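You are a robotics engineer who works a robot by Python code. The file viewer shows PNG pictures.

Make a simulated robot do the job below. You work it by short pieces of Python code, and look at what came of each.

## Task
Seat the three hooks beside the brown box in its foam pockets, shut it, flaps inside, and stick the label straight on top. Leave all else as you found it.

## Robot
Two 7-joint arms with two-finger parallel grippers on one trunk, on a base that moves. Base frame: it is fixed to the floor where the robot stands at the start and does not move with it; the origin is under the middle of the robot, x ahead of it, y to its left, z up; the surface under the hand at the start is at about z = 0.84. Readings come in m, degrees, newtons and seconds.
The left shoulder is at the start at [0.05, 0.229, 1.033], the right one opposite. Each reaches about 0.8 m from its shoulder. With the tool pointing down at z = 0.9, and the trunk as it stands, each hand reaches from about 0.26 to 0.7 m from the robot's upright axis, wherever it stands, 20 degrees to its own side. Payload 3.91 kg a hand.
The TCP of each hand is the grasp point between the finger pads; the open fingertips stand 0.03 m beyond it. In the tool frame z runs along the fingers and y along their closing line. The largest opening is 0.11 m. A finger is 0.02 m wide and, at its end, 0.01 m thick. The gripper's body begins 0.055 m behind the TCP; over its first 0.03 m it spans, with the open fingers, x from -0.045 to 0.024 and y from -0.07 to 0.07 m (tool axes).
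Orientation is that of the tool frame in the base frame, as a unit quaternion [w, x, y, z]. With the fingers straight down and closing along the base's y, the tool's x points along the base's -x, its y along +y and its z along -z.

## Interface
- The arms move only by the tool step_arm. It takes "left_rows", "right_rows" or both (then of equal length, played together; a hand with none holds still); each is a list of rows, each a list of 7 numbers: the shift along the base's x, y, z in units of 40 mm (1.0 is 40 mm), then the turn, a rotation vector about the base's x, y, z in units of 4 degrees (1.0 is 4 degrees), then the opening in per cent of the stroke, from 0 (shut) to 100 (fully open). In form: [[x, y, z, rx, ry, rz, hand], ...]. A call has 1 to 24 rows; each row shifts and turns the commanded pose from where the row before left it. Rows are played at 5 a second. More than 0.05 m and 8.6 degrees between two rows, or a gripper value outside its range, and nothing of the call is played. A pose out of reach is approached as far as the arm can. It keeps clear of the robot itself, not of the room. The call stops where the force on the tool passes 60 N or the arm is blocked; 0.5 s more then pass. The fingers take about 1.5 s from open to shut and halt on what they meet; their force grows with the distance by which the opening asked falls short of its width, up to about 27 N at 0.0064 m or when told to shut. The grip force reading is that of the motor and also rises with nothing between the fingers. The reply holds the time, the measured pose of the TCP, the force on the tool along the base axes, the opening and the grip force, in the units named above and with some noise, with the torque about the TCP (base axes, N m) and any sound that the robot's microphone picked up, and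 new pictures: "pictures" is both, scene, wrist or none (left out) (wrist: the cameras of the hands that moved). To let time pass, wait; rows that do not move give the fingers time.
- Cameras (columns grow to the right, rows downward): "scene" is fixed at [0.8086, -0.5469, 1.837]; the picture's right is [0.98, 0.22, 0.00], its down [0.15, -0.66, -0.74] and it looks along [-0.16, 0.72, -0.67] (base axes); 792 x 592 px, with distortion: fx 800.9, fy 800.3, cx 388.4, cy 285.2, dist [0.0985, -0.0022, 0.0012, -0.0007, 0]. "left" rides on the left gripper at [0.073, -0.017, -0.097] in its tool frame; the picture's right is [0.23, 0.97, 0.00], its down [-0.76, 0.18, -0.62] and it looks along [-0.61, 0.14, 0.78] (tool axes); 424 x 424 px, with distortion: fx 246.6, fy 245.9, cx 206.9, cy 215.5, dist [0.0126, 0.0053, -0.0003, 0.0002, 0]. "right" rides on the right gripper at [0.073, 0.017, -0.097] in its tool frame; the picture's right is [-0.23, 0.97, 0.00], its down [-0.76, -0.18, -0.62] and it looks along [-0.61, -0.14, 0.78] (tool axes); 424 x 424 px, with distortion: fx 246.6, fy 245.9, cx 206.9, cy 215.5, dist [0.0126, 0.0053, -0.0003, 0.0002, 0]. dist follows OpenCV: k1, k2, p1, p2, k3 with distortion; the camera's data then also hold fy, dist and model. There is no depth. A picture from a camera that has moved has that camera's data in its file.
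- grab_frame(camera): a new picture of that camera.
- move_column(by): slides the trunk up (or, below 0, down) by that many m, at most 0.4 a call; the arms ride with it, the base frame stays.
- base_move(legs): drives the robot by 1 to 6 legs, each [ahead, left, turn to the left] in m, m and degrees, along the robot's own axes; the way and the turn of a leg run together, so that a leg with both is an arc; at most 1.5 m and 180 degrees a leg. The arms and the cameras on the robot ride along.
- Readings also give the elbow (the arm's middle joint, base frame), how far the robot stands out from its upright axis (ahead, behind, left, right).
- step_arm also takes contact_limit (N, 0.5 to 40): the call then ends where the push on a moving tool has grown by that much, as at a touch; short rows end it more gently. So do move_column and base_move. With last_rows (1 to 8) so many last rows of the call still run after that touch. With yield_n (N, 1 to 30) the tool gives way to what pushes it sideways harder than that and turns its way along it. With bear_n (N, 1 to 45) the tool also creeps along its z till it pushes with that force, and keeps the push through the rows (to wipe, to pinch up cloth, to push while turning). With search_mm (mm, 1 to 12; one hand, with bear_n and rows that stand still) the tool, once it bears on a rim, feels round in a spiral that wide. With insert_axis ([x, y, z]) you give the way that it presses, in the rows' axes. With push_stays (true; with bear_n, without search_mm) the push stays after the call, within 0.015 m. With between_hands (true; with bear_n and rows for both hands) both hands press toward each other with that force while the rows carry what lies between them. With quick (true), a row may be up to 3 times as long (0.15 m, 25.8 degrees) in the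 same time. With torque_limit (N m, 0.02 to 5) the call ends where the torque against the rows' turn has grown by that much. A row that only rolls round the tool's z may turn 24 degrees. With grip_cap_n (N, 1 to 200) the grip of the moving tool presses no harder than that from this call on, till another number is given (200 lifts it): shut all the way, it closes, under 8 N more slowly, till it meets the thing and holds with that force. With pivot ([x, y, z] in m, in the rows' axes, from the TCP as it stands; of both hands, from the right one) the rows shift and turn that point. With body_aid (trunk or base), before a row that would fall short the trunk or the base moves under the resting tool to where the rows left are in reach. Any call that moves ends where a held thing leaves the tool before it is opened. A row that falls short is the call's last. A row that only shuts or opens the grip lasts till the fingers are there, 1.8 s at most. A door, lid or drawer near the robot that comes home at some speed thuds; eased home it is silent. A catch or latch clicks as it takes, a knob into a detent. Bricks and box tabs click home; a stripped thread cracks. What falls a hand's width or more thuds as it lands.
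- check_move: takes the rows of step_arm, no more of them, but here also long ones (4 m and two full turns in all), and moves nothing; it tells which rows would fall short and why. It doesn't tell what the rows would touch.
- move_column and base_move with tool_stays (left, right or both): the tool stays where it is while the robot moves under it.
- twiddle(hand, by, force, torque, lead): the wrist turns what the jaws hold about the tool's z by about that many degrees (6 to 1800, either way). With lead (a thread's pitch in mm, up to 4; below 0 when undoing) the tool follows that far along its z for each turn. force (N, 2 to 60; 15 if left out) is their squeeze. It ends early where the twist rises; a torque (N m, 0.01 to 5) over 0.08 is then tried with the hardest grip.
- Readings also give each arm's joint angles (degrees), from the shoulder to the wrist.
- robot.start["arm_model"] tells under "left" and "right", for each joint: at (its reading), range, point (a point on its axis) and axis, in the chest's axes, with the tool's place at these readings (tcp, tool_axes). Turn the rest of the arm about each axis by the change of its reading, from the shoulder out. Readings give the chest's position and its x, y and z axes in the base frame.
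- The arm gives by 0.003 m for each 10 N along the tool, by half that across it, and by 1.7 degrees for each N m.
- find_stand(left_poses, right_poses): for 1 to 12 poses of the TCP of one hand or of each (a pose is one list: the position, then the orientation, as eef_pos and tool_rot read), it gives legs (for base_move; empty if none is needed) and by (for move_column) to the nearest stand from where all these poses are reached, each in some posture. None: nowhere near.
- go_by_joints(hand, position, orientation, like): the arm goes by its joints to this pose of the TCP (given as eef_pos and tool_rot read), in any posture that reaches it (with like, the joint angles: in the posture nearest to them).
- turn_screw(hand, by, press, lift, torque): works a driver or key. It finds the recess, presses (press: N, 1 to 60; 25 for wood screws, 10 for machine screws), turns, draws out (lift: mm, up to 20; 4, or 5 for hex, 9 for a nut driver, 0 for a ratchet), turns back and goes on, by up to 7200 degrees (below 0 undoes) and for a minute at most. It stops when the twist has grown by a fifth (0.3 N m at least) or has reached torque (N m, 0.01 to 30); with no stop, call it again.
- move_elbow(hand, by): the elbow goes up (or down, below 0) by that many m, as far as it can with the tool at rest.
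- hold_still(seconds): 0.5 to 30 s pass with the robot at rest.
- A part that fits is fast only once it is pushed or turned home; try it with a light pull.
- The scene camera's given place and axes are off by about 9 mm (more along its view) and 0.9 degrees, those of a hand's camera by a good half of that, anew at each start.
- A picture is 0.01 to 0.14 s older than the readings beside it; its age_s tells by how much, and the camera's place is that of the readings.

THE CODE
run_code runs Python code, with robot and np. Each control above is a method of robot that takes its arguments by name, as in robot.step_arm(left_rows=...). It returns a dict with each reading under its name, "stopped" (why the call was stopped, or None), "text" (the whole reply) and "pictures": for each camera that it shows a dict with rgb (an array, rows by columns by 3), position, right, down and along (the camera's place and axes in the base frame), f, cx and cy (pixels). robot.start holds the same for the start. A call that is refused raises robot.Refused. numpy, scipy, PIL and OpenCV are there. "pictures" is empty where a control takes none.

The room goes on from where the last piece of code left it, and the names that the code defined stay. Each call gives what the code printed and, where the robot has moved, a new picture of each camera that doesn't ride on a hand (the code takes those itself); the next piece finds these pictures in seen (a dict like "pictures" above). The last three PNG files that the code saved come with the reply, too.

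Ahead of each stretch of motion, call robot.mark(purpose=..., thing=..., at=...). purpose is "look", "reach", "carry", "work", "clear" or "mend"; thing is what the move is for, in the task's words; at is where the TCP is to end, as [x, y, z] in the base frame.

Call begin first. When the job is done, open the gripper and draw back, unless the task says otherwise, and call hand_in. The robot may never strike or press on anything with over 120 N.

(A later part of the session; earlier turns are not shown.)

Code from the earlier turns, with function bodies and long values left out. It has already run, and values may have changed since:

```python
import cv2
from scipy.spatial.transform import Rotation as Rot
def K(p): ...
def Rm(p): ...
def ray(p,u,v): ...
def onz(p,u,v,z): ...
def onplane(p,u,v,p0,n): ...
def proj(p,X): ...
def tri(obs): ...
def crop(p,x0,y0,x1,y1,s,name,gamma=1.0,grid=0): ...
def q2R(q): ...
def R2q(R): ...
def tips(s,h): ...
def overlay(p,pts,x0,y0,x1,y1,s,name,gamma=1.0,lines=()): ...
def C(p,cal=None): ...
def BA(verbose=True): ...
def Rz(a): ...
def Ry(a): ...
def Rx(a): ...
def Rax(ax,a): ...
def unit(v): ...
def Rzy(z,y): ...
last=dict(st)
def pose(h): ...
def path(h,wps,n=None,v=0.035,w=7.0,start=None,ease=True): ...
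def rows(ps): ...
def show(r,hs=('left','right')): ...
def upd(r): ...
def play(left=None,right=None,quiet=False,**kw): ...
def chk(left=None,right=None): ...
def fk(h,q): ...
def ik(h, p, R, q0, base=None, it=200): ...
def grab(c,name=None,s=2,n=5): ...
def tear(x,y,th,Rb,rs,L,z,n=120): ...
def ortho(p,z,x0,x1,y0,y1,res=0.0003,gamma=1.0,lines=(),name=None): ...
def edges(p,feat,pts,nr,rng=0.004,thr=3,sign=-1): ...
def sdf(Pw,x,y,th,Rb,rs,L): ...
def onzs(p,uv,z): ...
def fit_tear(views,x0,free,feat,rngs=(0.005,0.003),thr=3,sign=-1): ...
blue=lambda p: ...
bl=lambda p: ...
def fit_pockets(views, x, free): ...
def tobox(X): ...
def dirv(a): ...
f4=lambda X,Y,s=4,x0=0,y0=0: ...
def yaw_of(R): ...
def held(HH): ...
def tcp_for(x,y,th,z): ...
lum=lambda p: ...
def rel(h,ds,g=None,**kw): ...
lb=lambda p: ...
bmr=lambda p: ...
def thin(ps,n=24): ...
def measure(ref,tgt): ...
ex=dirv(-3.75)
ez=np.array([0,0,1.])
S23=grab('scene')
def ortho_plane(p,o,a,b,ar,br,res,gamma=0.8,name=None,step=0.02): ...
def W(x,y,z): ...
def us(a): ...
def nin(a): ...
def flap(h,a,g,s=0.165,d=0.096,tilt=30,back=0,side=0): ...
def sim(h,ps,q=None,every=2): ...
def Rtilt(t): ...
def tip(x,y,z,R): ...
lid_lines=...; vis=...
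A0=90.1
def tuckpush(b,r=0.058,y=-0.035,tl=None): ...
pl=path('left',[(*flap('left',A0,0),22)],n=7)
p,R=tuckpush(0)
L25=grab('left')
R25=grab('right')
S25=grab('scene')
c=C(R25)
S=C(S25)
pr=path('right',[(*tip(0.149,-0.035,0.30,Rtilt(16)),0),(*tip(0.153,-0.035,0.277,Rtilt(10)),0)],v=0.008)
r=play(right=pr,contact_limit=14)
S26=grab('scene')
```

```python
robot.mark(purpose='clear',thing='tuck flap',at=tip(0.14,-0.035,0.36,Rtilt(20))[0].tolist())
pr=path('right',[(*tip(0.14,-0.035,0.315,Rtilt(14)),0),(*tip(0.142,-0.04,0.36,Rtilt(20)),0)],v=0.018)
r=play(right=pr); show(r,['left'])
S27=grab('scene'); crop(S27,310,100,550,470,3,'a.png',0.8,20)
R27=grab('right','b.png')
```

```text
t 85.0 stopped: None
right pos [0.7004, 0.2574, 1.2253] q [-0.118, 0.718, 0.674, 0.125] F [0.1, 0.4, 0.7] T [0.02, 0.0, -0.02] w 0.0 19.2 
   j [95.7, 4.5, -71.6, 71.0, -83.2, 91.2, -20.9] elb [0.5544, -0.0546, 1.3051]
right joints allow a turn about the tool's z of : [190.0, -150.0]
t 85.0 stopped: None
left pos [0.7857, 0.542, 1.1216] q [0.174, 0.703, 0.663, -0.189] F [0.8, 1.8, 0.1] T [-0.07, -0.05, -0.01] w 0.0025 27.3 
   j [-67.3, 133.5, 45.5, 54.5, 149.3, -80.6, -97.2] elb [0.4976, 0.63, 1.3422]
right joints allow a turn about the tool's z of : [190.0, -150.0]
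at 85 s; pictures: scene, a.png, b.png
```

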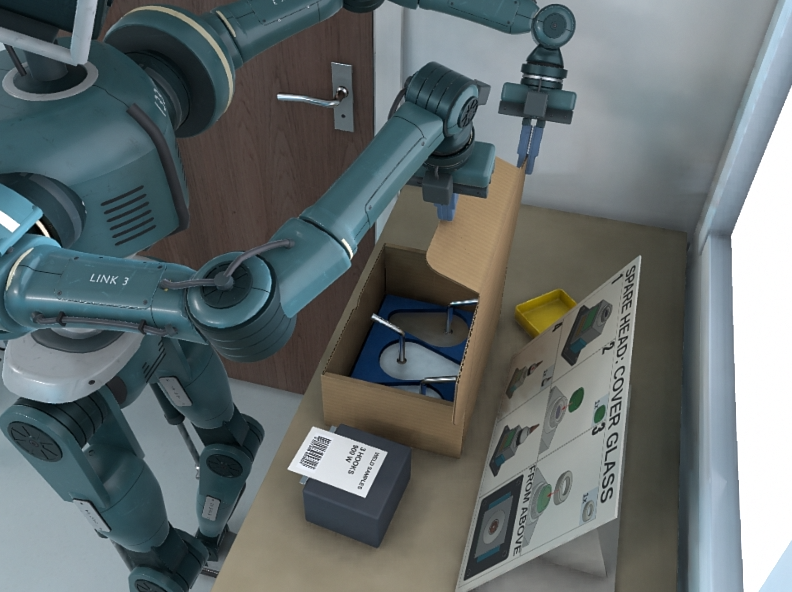

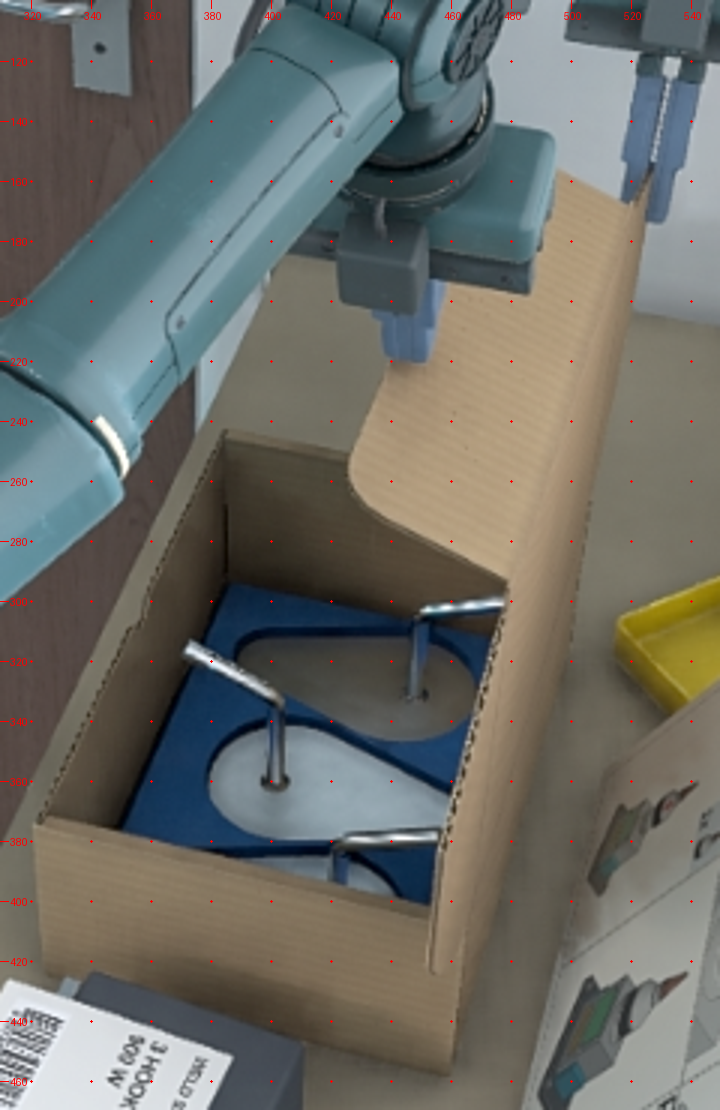

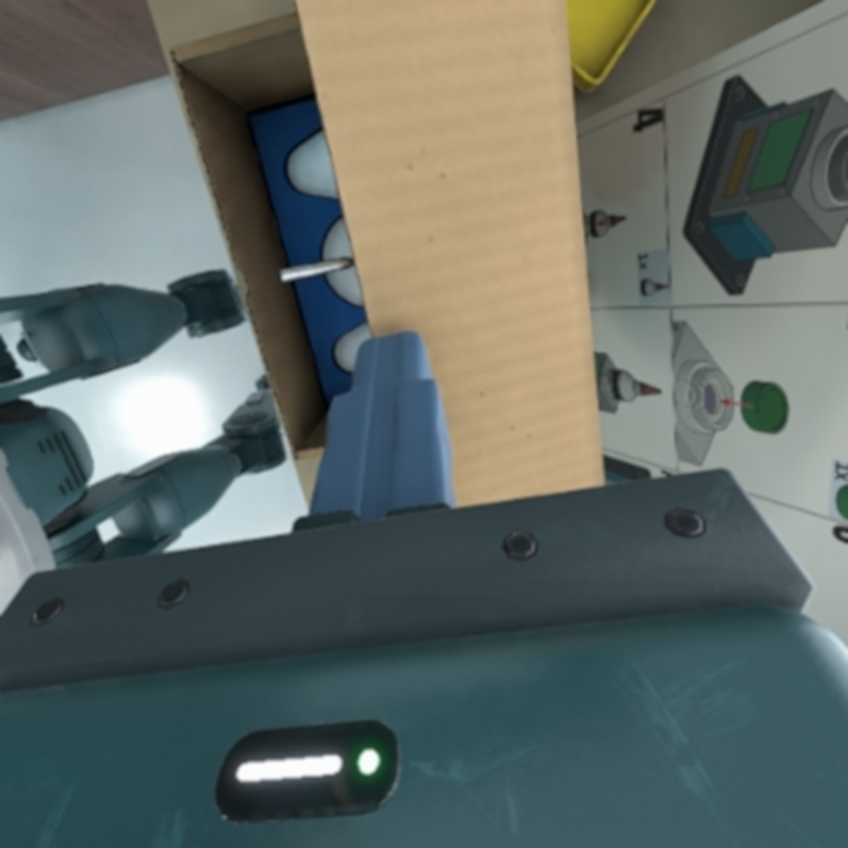

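```python
def yline(obs):
    # line parallel to ey through all rays -> box x,z
    A=[];b=[]
    for p,u,v in obs:
        d=ray(p,u,v);o=tobox(p['position']);n=unit([d@ez,-(d@ex)]);A.append(n);b.append(n@o[[0,2]])
    return np.linalg.lstsq(np.array(A),np.array(b),rcond=None)[0]
S=C(S27);c=C(R27)
print('tip',yline([(c,*f4(300,5,2)),(c,*f4(372,335,2)),(S,439.5,221),(S,427,248)]))
print('crease',tobox(onz(c,*f4(567,5,2),1.161)),tobox(onz(c,*f4(603,480,2),1.161)))
print('FR',tobox(onz(S,320.7,374.3,0.958)),'FL',tobox(onz(S,384.3,243,0.956)),'BR',tobox(onz(S,459.2,457.7,0.8426)))
print('FL',tobox(onz(c,*f4(172,52,2),0.9565)),'FR',tobox(onz(c,*f4(294,460,2),0.9565)))
def shift(p,q,u,v,r=9):
    a=cv2.cvtColor(p['rgb'],cv2.COLOR_RGB2GRAY);b=cv2.cvtColor(q['rgb'],cv2.COLOR_RGB2GRAY)
    n,s,e=cv2.calcOpticalFlowPyrLK(a,b,np.array([[[u,v]]],np.float32),None,winSize=(2*r+1,2*r+1),maxLevel=1); return n[0,0]
for u,v,z in [(323,374,.958),(384,245,.956),(459,455,.843),(402,360,0.848),(374,317,0.94)]:
    n=shift(S23,S27,u,v,6); print(n-[u,v],tobox(onz(S,u,v,z)),tobox(onz(S,*n,z))-tobox(onz(S,u,v,z)))
overlay(S,[],310,100,550,470,4,'a.png',lines=vis(S,lid_lines(89.5,b=75,T=0.088)))
```

```text
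tip [0.1395 0.3607]
crease [0.2136 0.0502 0.321 ] [ 0.2122 -0.112   0.321 ]
FR [-0.0004 -0.1529  0.118 ] FL [0.0013 0.1542 0.116 ] BR [ 0.2098 -0.1533  0.0026]
FL [0.0027 0.1528 0.1165] FR [-0.0009 -0.1534  0.1165]
[-56.2383  56.9514] [ 0.0026 -0.1514  0.118 ] [-0.0375 -0.1146 -0.    ]
[ 0.388  -0.5112] [0.0023 0.149  0.116 ] [0.0002 0.0015 0.    ]
[-1.3147 -0.186 ] [ 0.2085 -0.1491  0.003 ] [-0.0019 -0.0002  0.    ]
[-0.1045 -0.2422] [0.0782 0.0006 0.008 ] [-0.0003  0.0005  0.    ]
[ 0.1611 -0.3699] [ 0.0326 -0.0045  0.1   ] [-0.      0.0008  0.    ]
at 85 s; pictures: a.png
```

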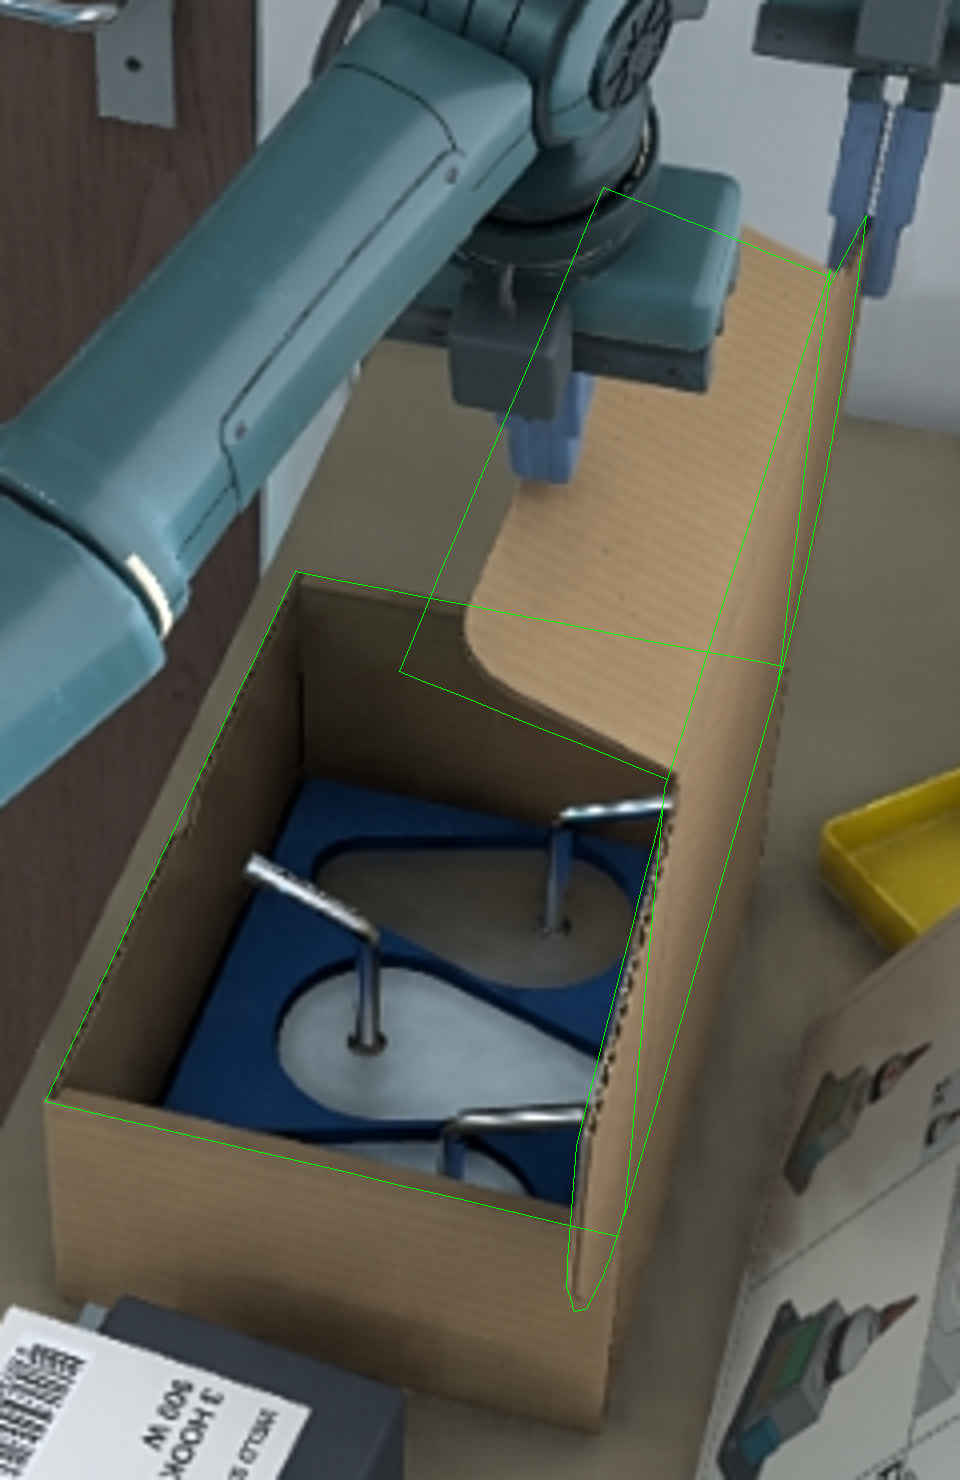

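```python
A0=90
robot.mark(purpose='reach',thing='right side flap',at=flap('right',A0,0)[0].tolist())
pr=path('right',[(*tip(0.142,-0.06,0.395,Rtilt(24)),8),(*tip(0.16,-0.18,0.385,Rtilt(28)),25),(*flap('right',A0,0,back=0.075),32),(*flap('right',A0,0,back=0.045),32)],v=0.03)
r=play(right=pr)
R28=grab('right');S28=grab('scene')
overlay(C(R28),[],0,0,424,300,3,'b.png',lines=vis(C(R28),lid_lines(A0,b=50,T=0.081)))
overlay(C(S28),[],310,100,550,470,3,'a.png',lines=vis(S,lid_lines(A0,b=50,T=0.081)))
```

```text
t 88.1 stopped: None
right pos [0.7527, 0.0426, 1.1601] q [-0.179, 0.705, 0.66, 0.187] F [0.4, 0.7, -0.5] T [0.0, 0.01, -0.01] w 0.0345 0.0 
   j [81.1, 34.1, -63.9, 76.8, -79.6, 88.6, -47.0] elb [0.503, -0.2052, 1.2344]
right joints allow a turn about the tool's z of : [220.0, -120.0]
at 88 s; pictures: scene, b.png, a.png
```

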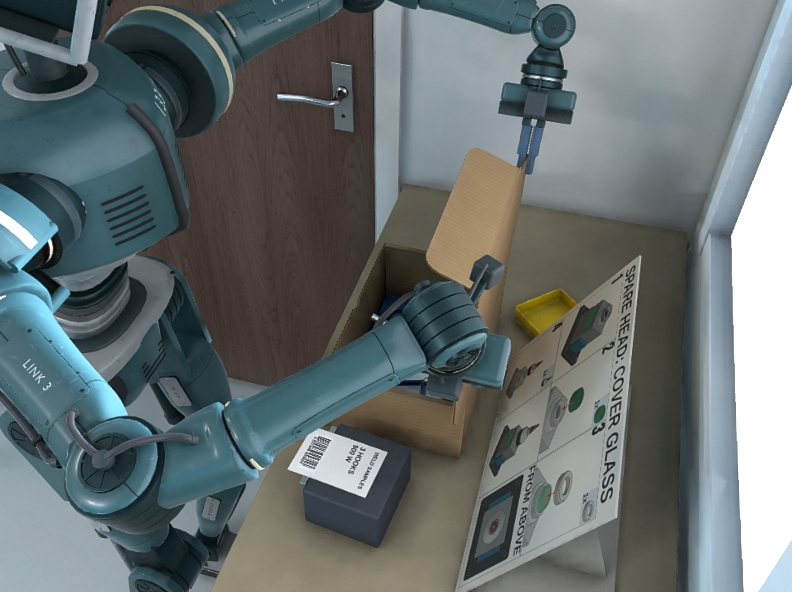

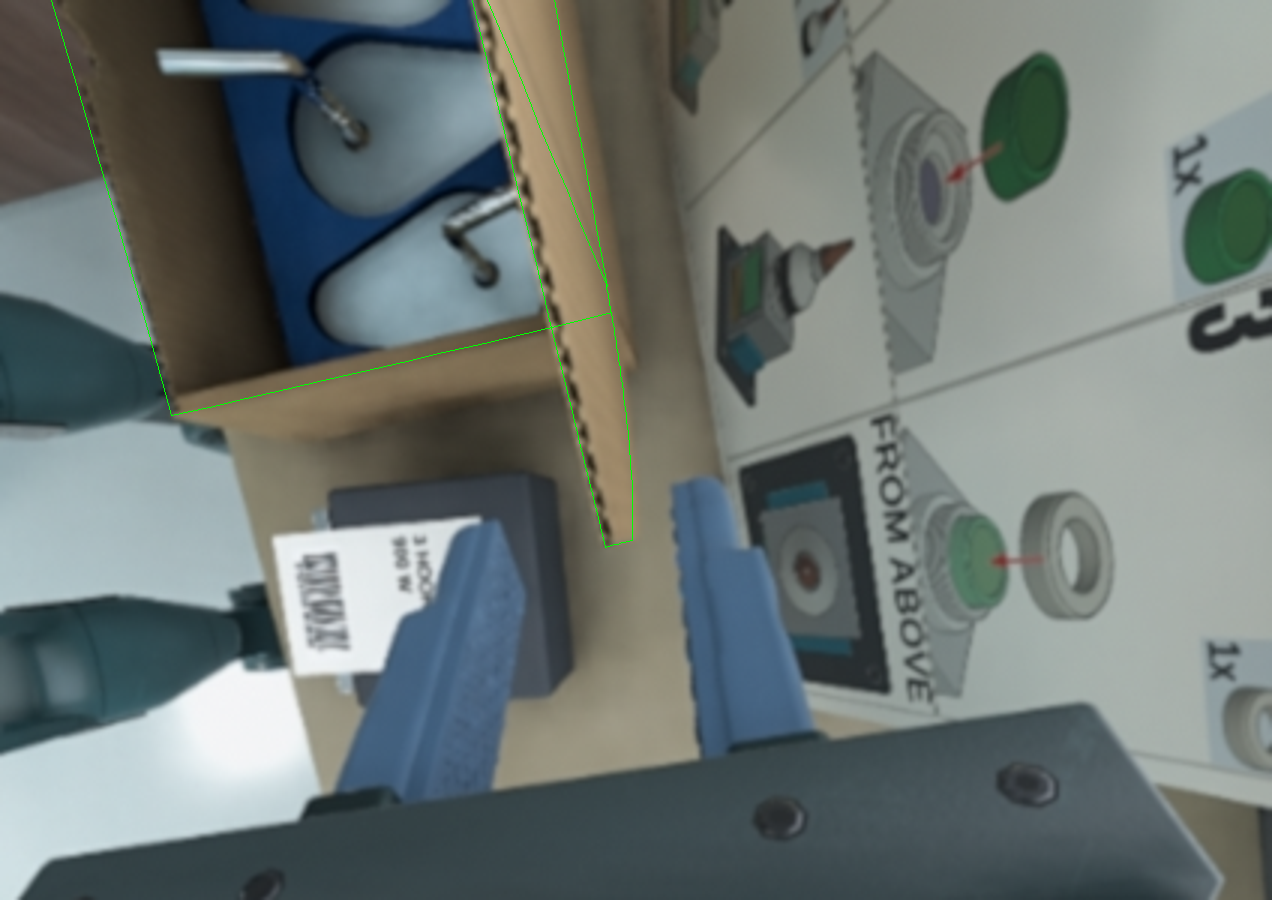

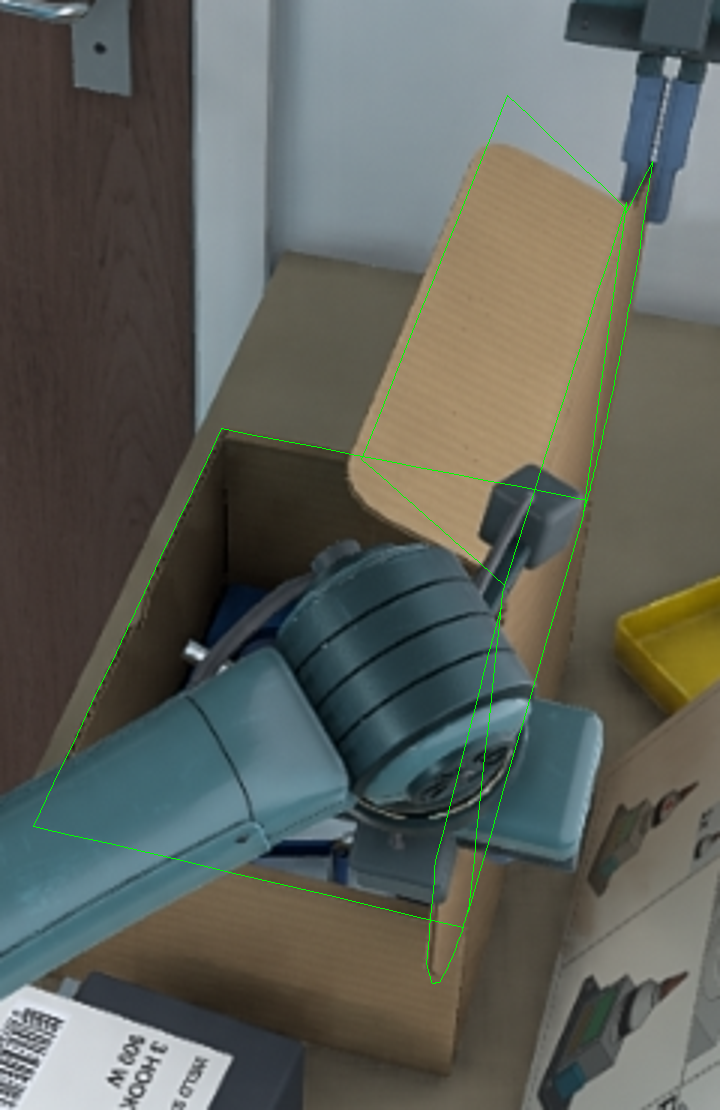

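```python
r=play(right=path('right',[(*flap('right',A0,0),20)],v=0.018),quiet=True)
r=rel('right',[(0,0,0)],g=0)
L29=grab('left'); R29=grab('right')
gs=[0,3,8,14,21,28,35,42,49,56,62,66,68]
pl=[(*flap('left',A0,g),0) for g in gs];pr=[(*flap('right',A0,g),0) for g in gs]
rc=chk(left=pl,right=pr)
if 'every row' in rc['text'] and 0.001<last['right_gripper_width']<0.005:
    robot.mark(purpose='work',thing='side flaps',at=flap('right',A0,93)[0].tolist())
    r=play(left=pl,right=pr)
def look(a,g,b,sc=(280,100,560,470)):
    Ln,Rn,Sn=grab('left'),grab('right'),grab('scene'); ll=lid_lines(a,g,g,b,0.081)
    overlay(C(Ln),[],0,0,424,300,3,'a.png',0.8,lines=vis(C(Ln),ll));overlay(C(Rn),[],0,0,424,300,3,'b.png',0.8,lines=vis(C(Rn),ll));overlay(C(Sn),[],*sc,3,'c.png',0.8,lines=vis(C(Sn),ll))
    return Ln,Rn,Sn
V30=look(A0,68,65)
```

```text
t 90.3 stopped: None
right pos [0.7535, 0.0649, 1.1193] q [-0.177, 0.704, 0.661, 0.191] F [-0.5, 1.0, 0.2] T [0.04, 0.14, 0.0] w 0.0024 26.1 
   j [77.3, 32.2, -65.7, 77.8, -82.5, 83.6, -46.6] elb [0.5076, -0.1938, 1.2157]
left_mean force : [-0.13, 0.15, -0.02]
right_mean force : [0.05, 0.43, 0.0]
right joints allow a turn about the tool's z of : [220.0, -120.0]
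every row is in reach
t 93.9 stopped: None
left pos [0.6934, 0.487, 1.1212] q [0.251, 0.214, 0.942, -0.059] F [0.7, 0.1, 0.6] T [0.08, 0.1, -0.17] w 0.0024 27.7 
   j [-22.7, 135.4, 3.1, 117.7, 116.2, -22.3, 9.6] elb [0.3908, 0.6364, 1.4631]
right pos [0.6679, 0.1315, 1.1206] q [-0.042, 0.953, 0.155, 0.256] F [0.3, 0.6, -0.8] T [0.11, -0.09, 0.09] w 0.0022 27.0 
   j [78.9, 30.2, -74.3, 116.3, -120.9, 88.3, 59.9] elb [0.514, -0.1852, 1.2213]
left joints allow a turn about the tool's z of : [190.0, -190.0]
right joints allow a turn about the tool's z of : [130.0, -240.0]
at 94 s; pictures: scene, a.png, b.png, c.png
```

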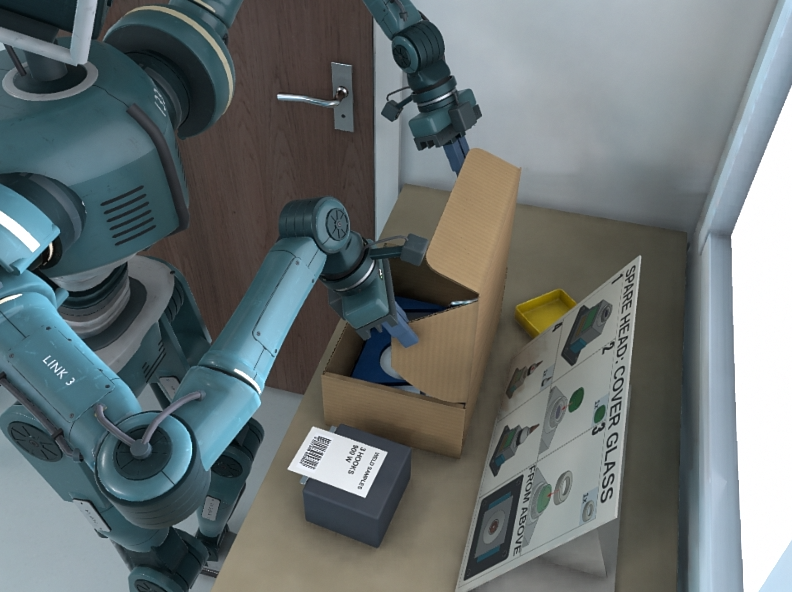

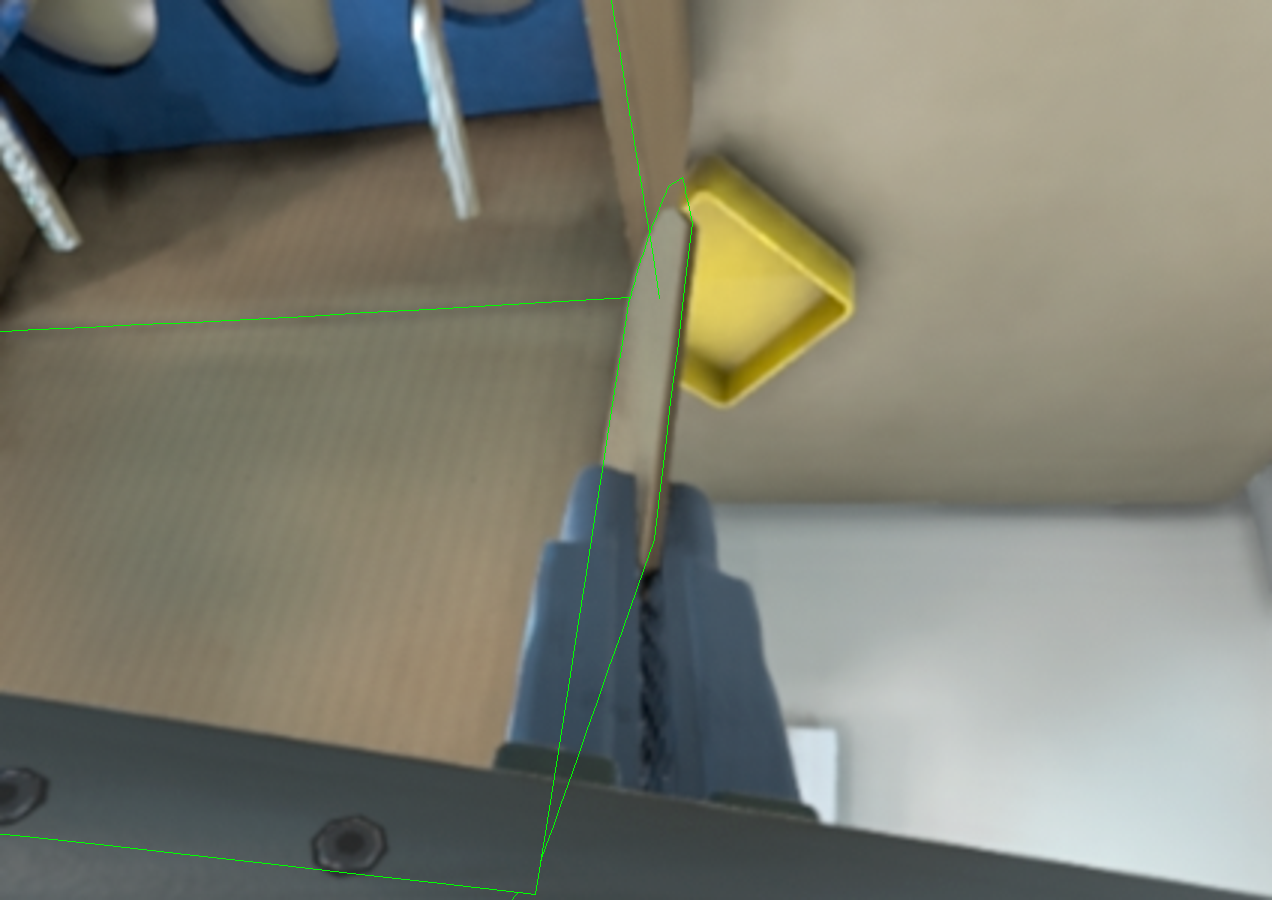

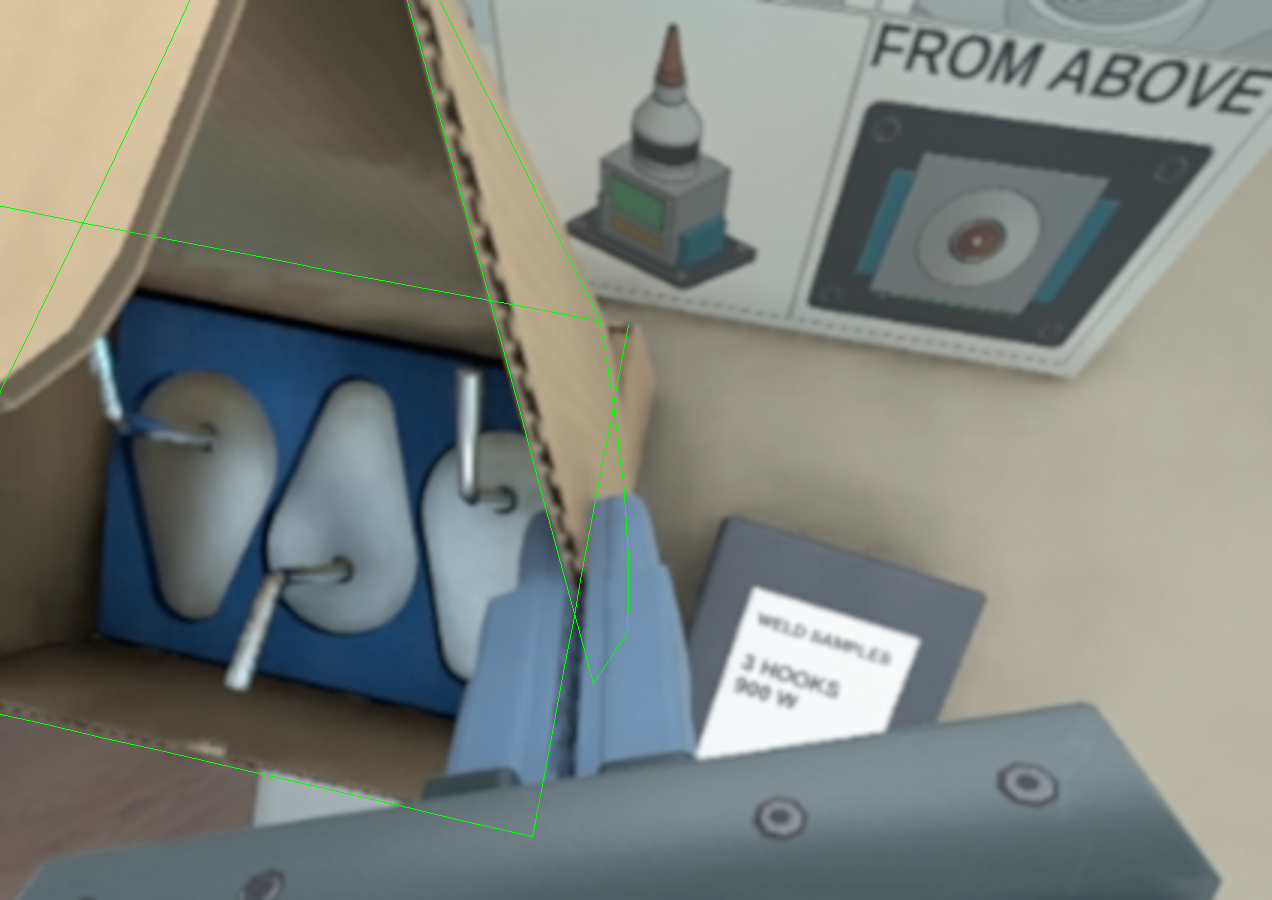

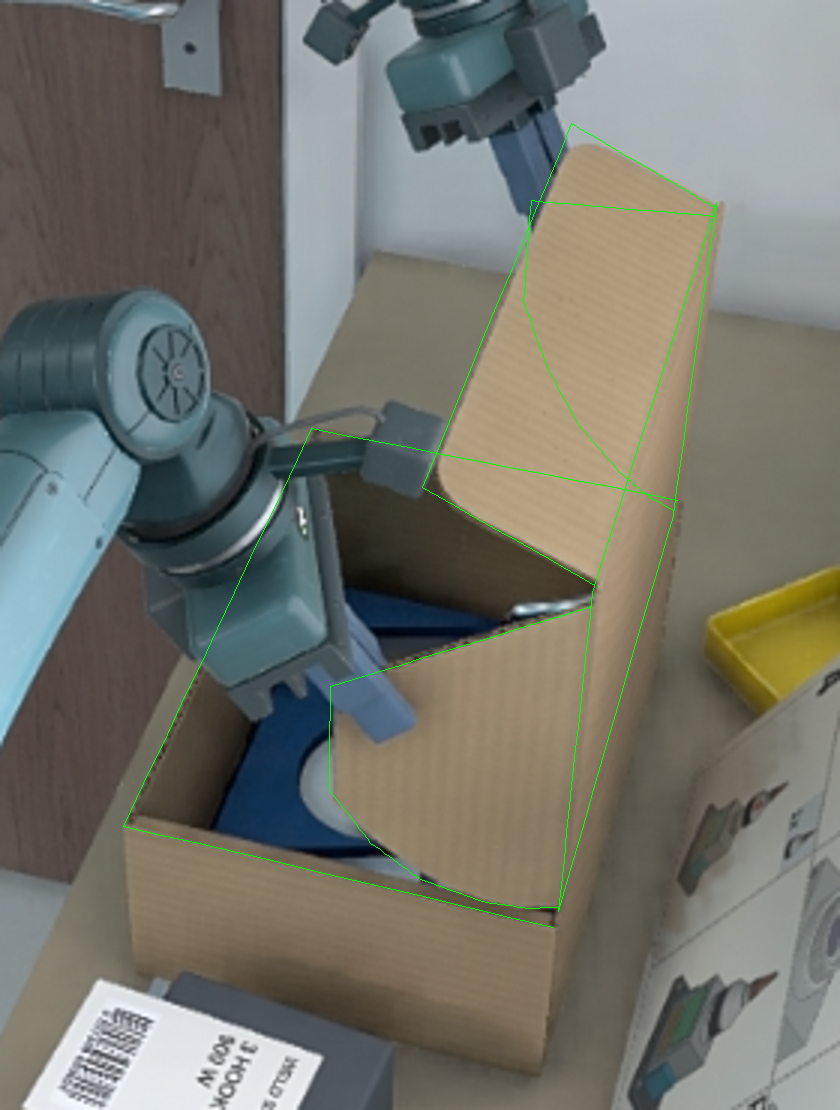

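```python
r=upd(robot.base_move(legs=[[-0.17,0.01,0]],tool_stays='both')); show(r); print(r['robot x, y, heading'],r['chest position'])
seq=[(90,68),(90,71),(90,77),(90,84),(89,90),(87,94),(83,95),(78,95),(73,95),(68,95),(63,95),(58,94.5),(53,94),(49,93),(46,92),(44,91.5),(43,91)]
pl=[(*flap('left',a,g),0) for a,g in seq];pr=[(*flap('right',a,g),0) for a,g in seq]
for h,ps in (('left',pl),('right',pr)):
    p,R=pose(h); print(h,p-ps[0][0],np.degrees(Rot.from_matrix(R@ps[0][1].T).as_rotvec())); sim(h,ps,every=4)
rc=chk(left=pl,right=pr)
V31=look(A0,68,65)
```

```text
t 97.9 stopped: None
left pos [0.695, 0.4863, 1.1214] q [0.25, 0.214, 0.943, -0.058] F [-2.0, -0.4, 0.8] T [0.0, 0.05, -0.13] w 0.0022 27.1 
   j [-57.7, 142.9, 34.7, 74.0, 131.1, -38.7, -8.4] elb [0.343, 0.6097, 1.3909]
right pos [0.6705, 0.1307, 1.1209] q [-0.042, 0.953, 0.155, 0.255] F [0.6, -1.3, -0.8] T [-0.01, 0.29, 0.08] w 0.0022 26.8 
   j [81.9, 18.8, -73.0, 73.5, -116.9, 75.6, 31.2] elb [0.3732, -0.1105, 1.2305]
[0.042, 0.2168, -3.3] [0.0435, 0.2204, 1.2661]
left [ 0.0024 -0.0007  0.0004] [-0.0051  0.3049  0.1416]
0 [0.12  0.178 0.281] [-57. 143.  34.  75. 130. -38.  -8.] 0.0 [0.338 0.613 1.39 ]
4 [0.111 0.142 0.279] [-58. 144.  41.  85.  97. -42.  45.] 0.0 [0.343 0.604 1.39 ]
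8 [0.07  0.134 0.246] [-59. 137.  38. 107.  46. -41.  96.] 0.0 [0.328 0.634 1.376]
12 [0.034 0.136 0.19 ] [-63. 144.  20. 116.  -5. -59. 146.] 0.0131 [0.352 0.609 1.365]
16 [0.023 0.141 0.158] [-63. 144.  13. 117. -19. -69. 154.] 0.0634 [0.351 0.611 1.364]
right [ 0.0012 -0.0001 -0.0001] [0.0449 0.0471 0.2413]
0 [ 0.12  -0.178  0.281] [  82.   19.  -73.   74. -117.   76.   32.] 0.0001 [ 0.372 -0.11   1.23 ]
4 [ 0.111 -0.142  0.279] [  83.   10.  -76.   72. -127.   84.   60.] 0.0 [ 0.385 -0.063  1.235]
8 [ 0.07  -0.134  0.246] [  78.   14.  -85.   91. -148.   84.   83.] 0.0001 [ 0.376 -0.085  1.206]
12 [ 0.034 -0.136  0.19 ] [  93.    7. -124.  100. -161.   82.  125.] 0.0 [ 0.388 -0.053  1.271]
16 [ 0.023 -0.141  0.158] [  98.   -7. -144.   98. -161.   85.  147.] 0.0056 [0.388 0.02  1.29 ]
left hand would fall short: row 13, 14, 15, 16 (row 13: joint 1, 2 at its end (1 is at the shoulder); short by 0.007 m and 2.0 degrees; another posture of the arm reaches the last pose; with body_aid the robot looks for a place from which the rows are in reach)
at 98 s; pictures: scene, a.png, b.png, c.png
```

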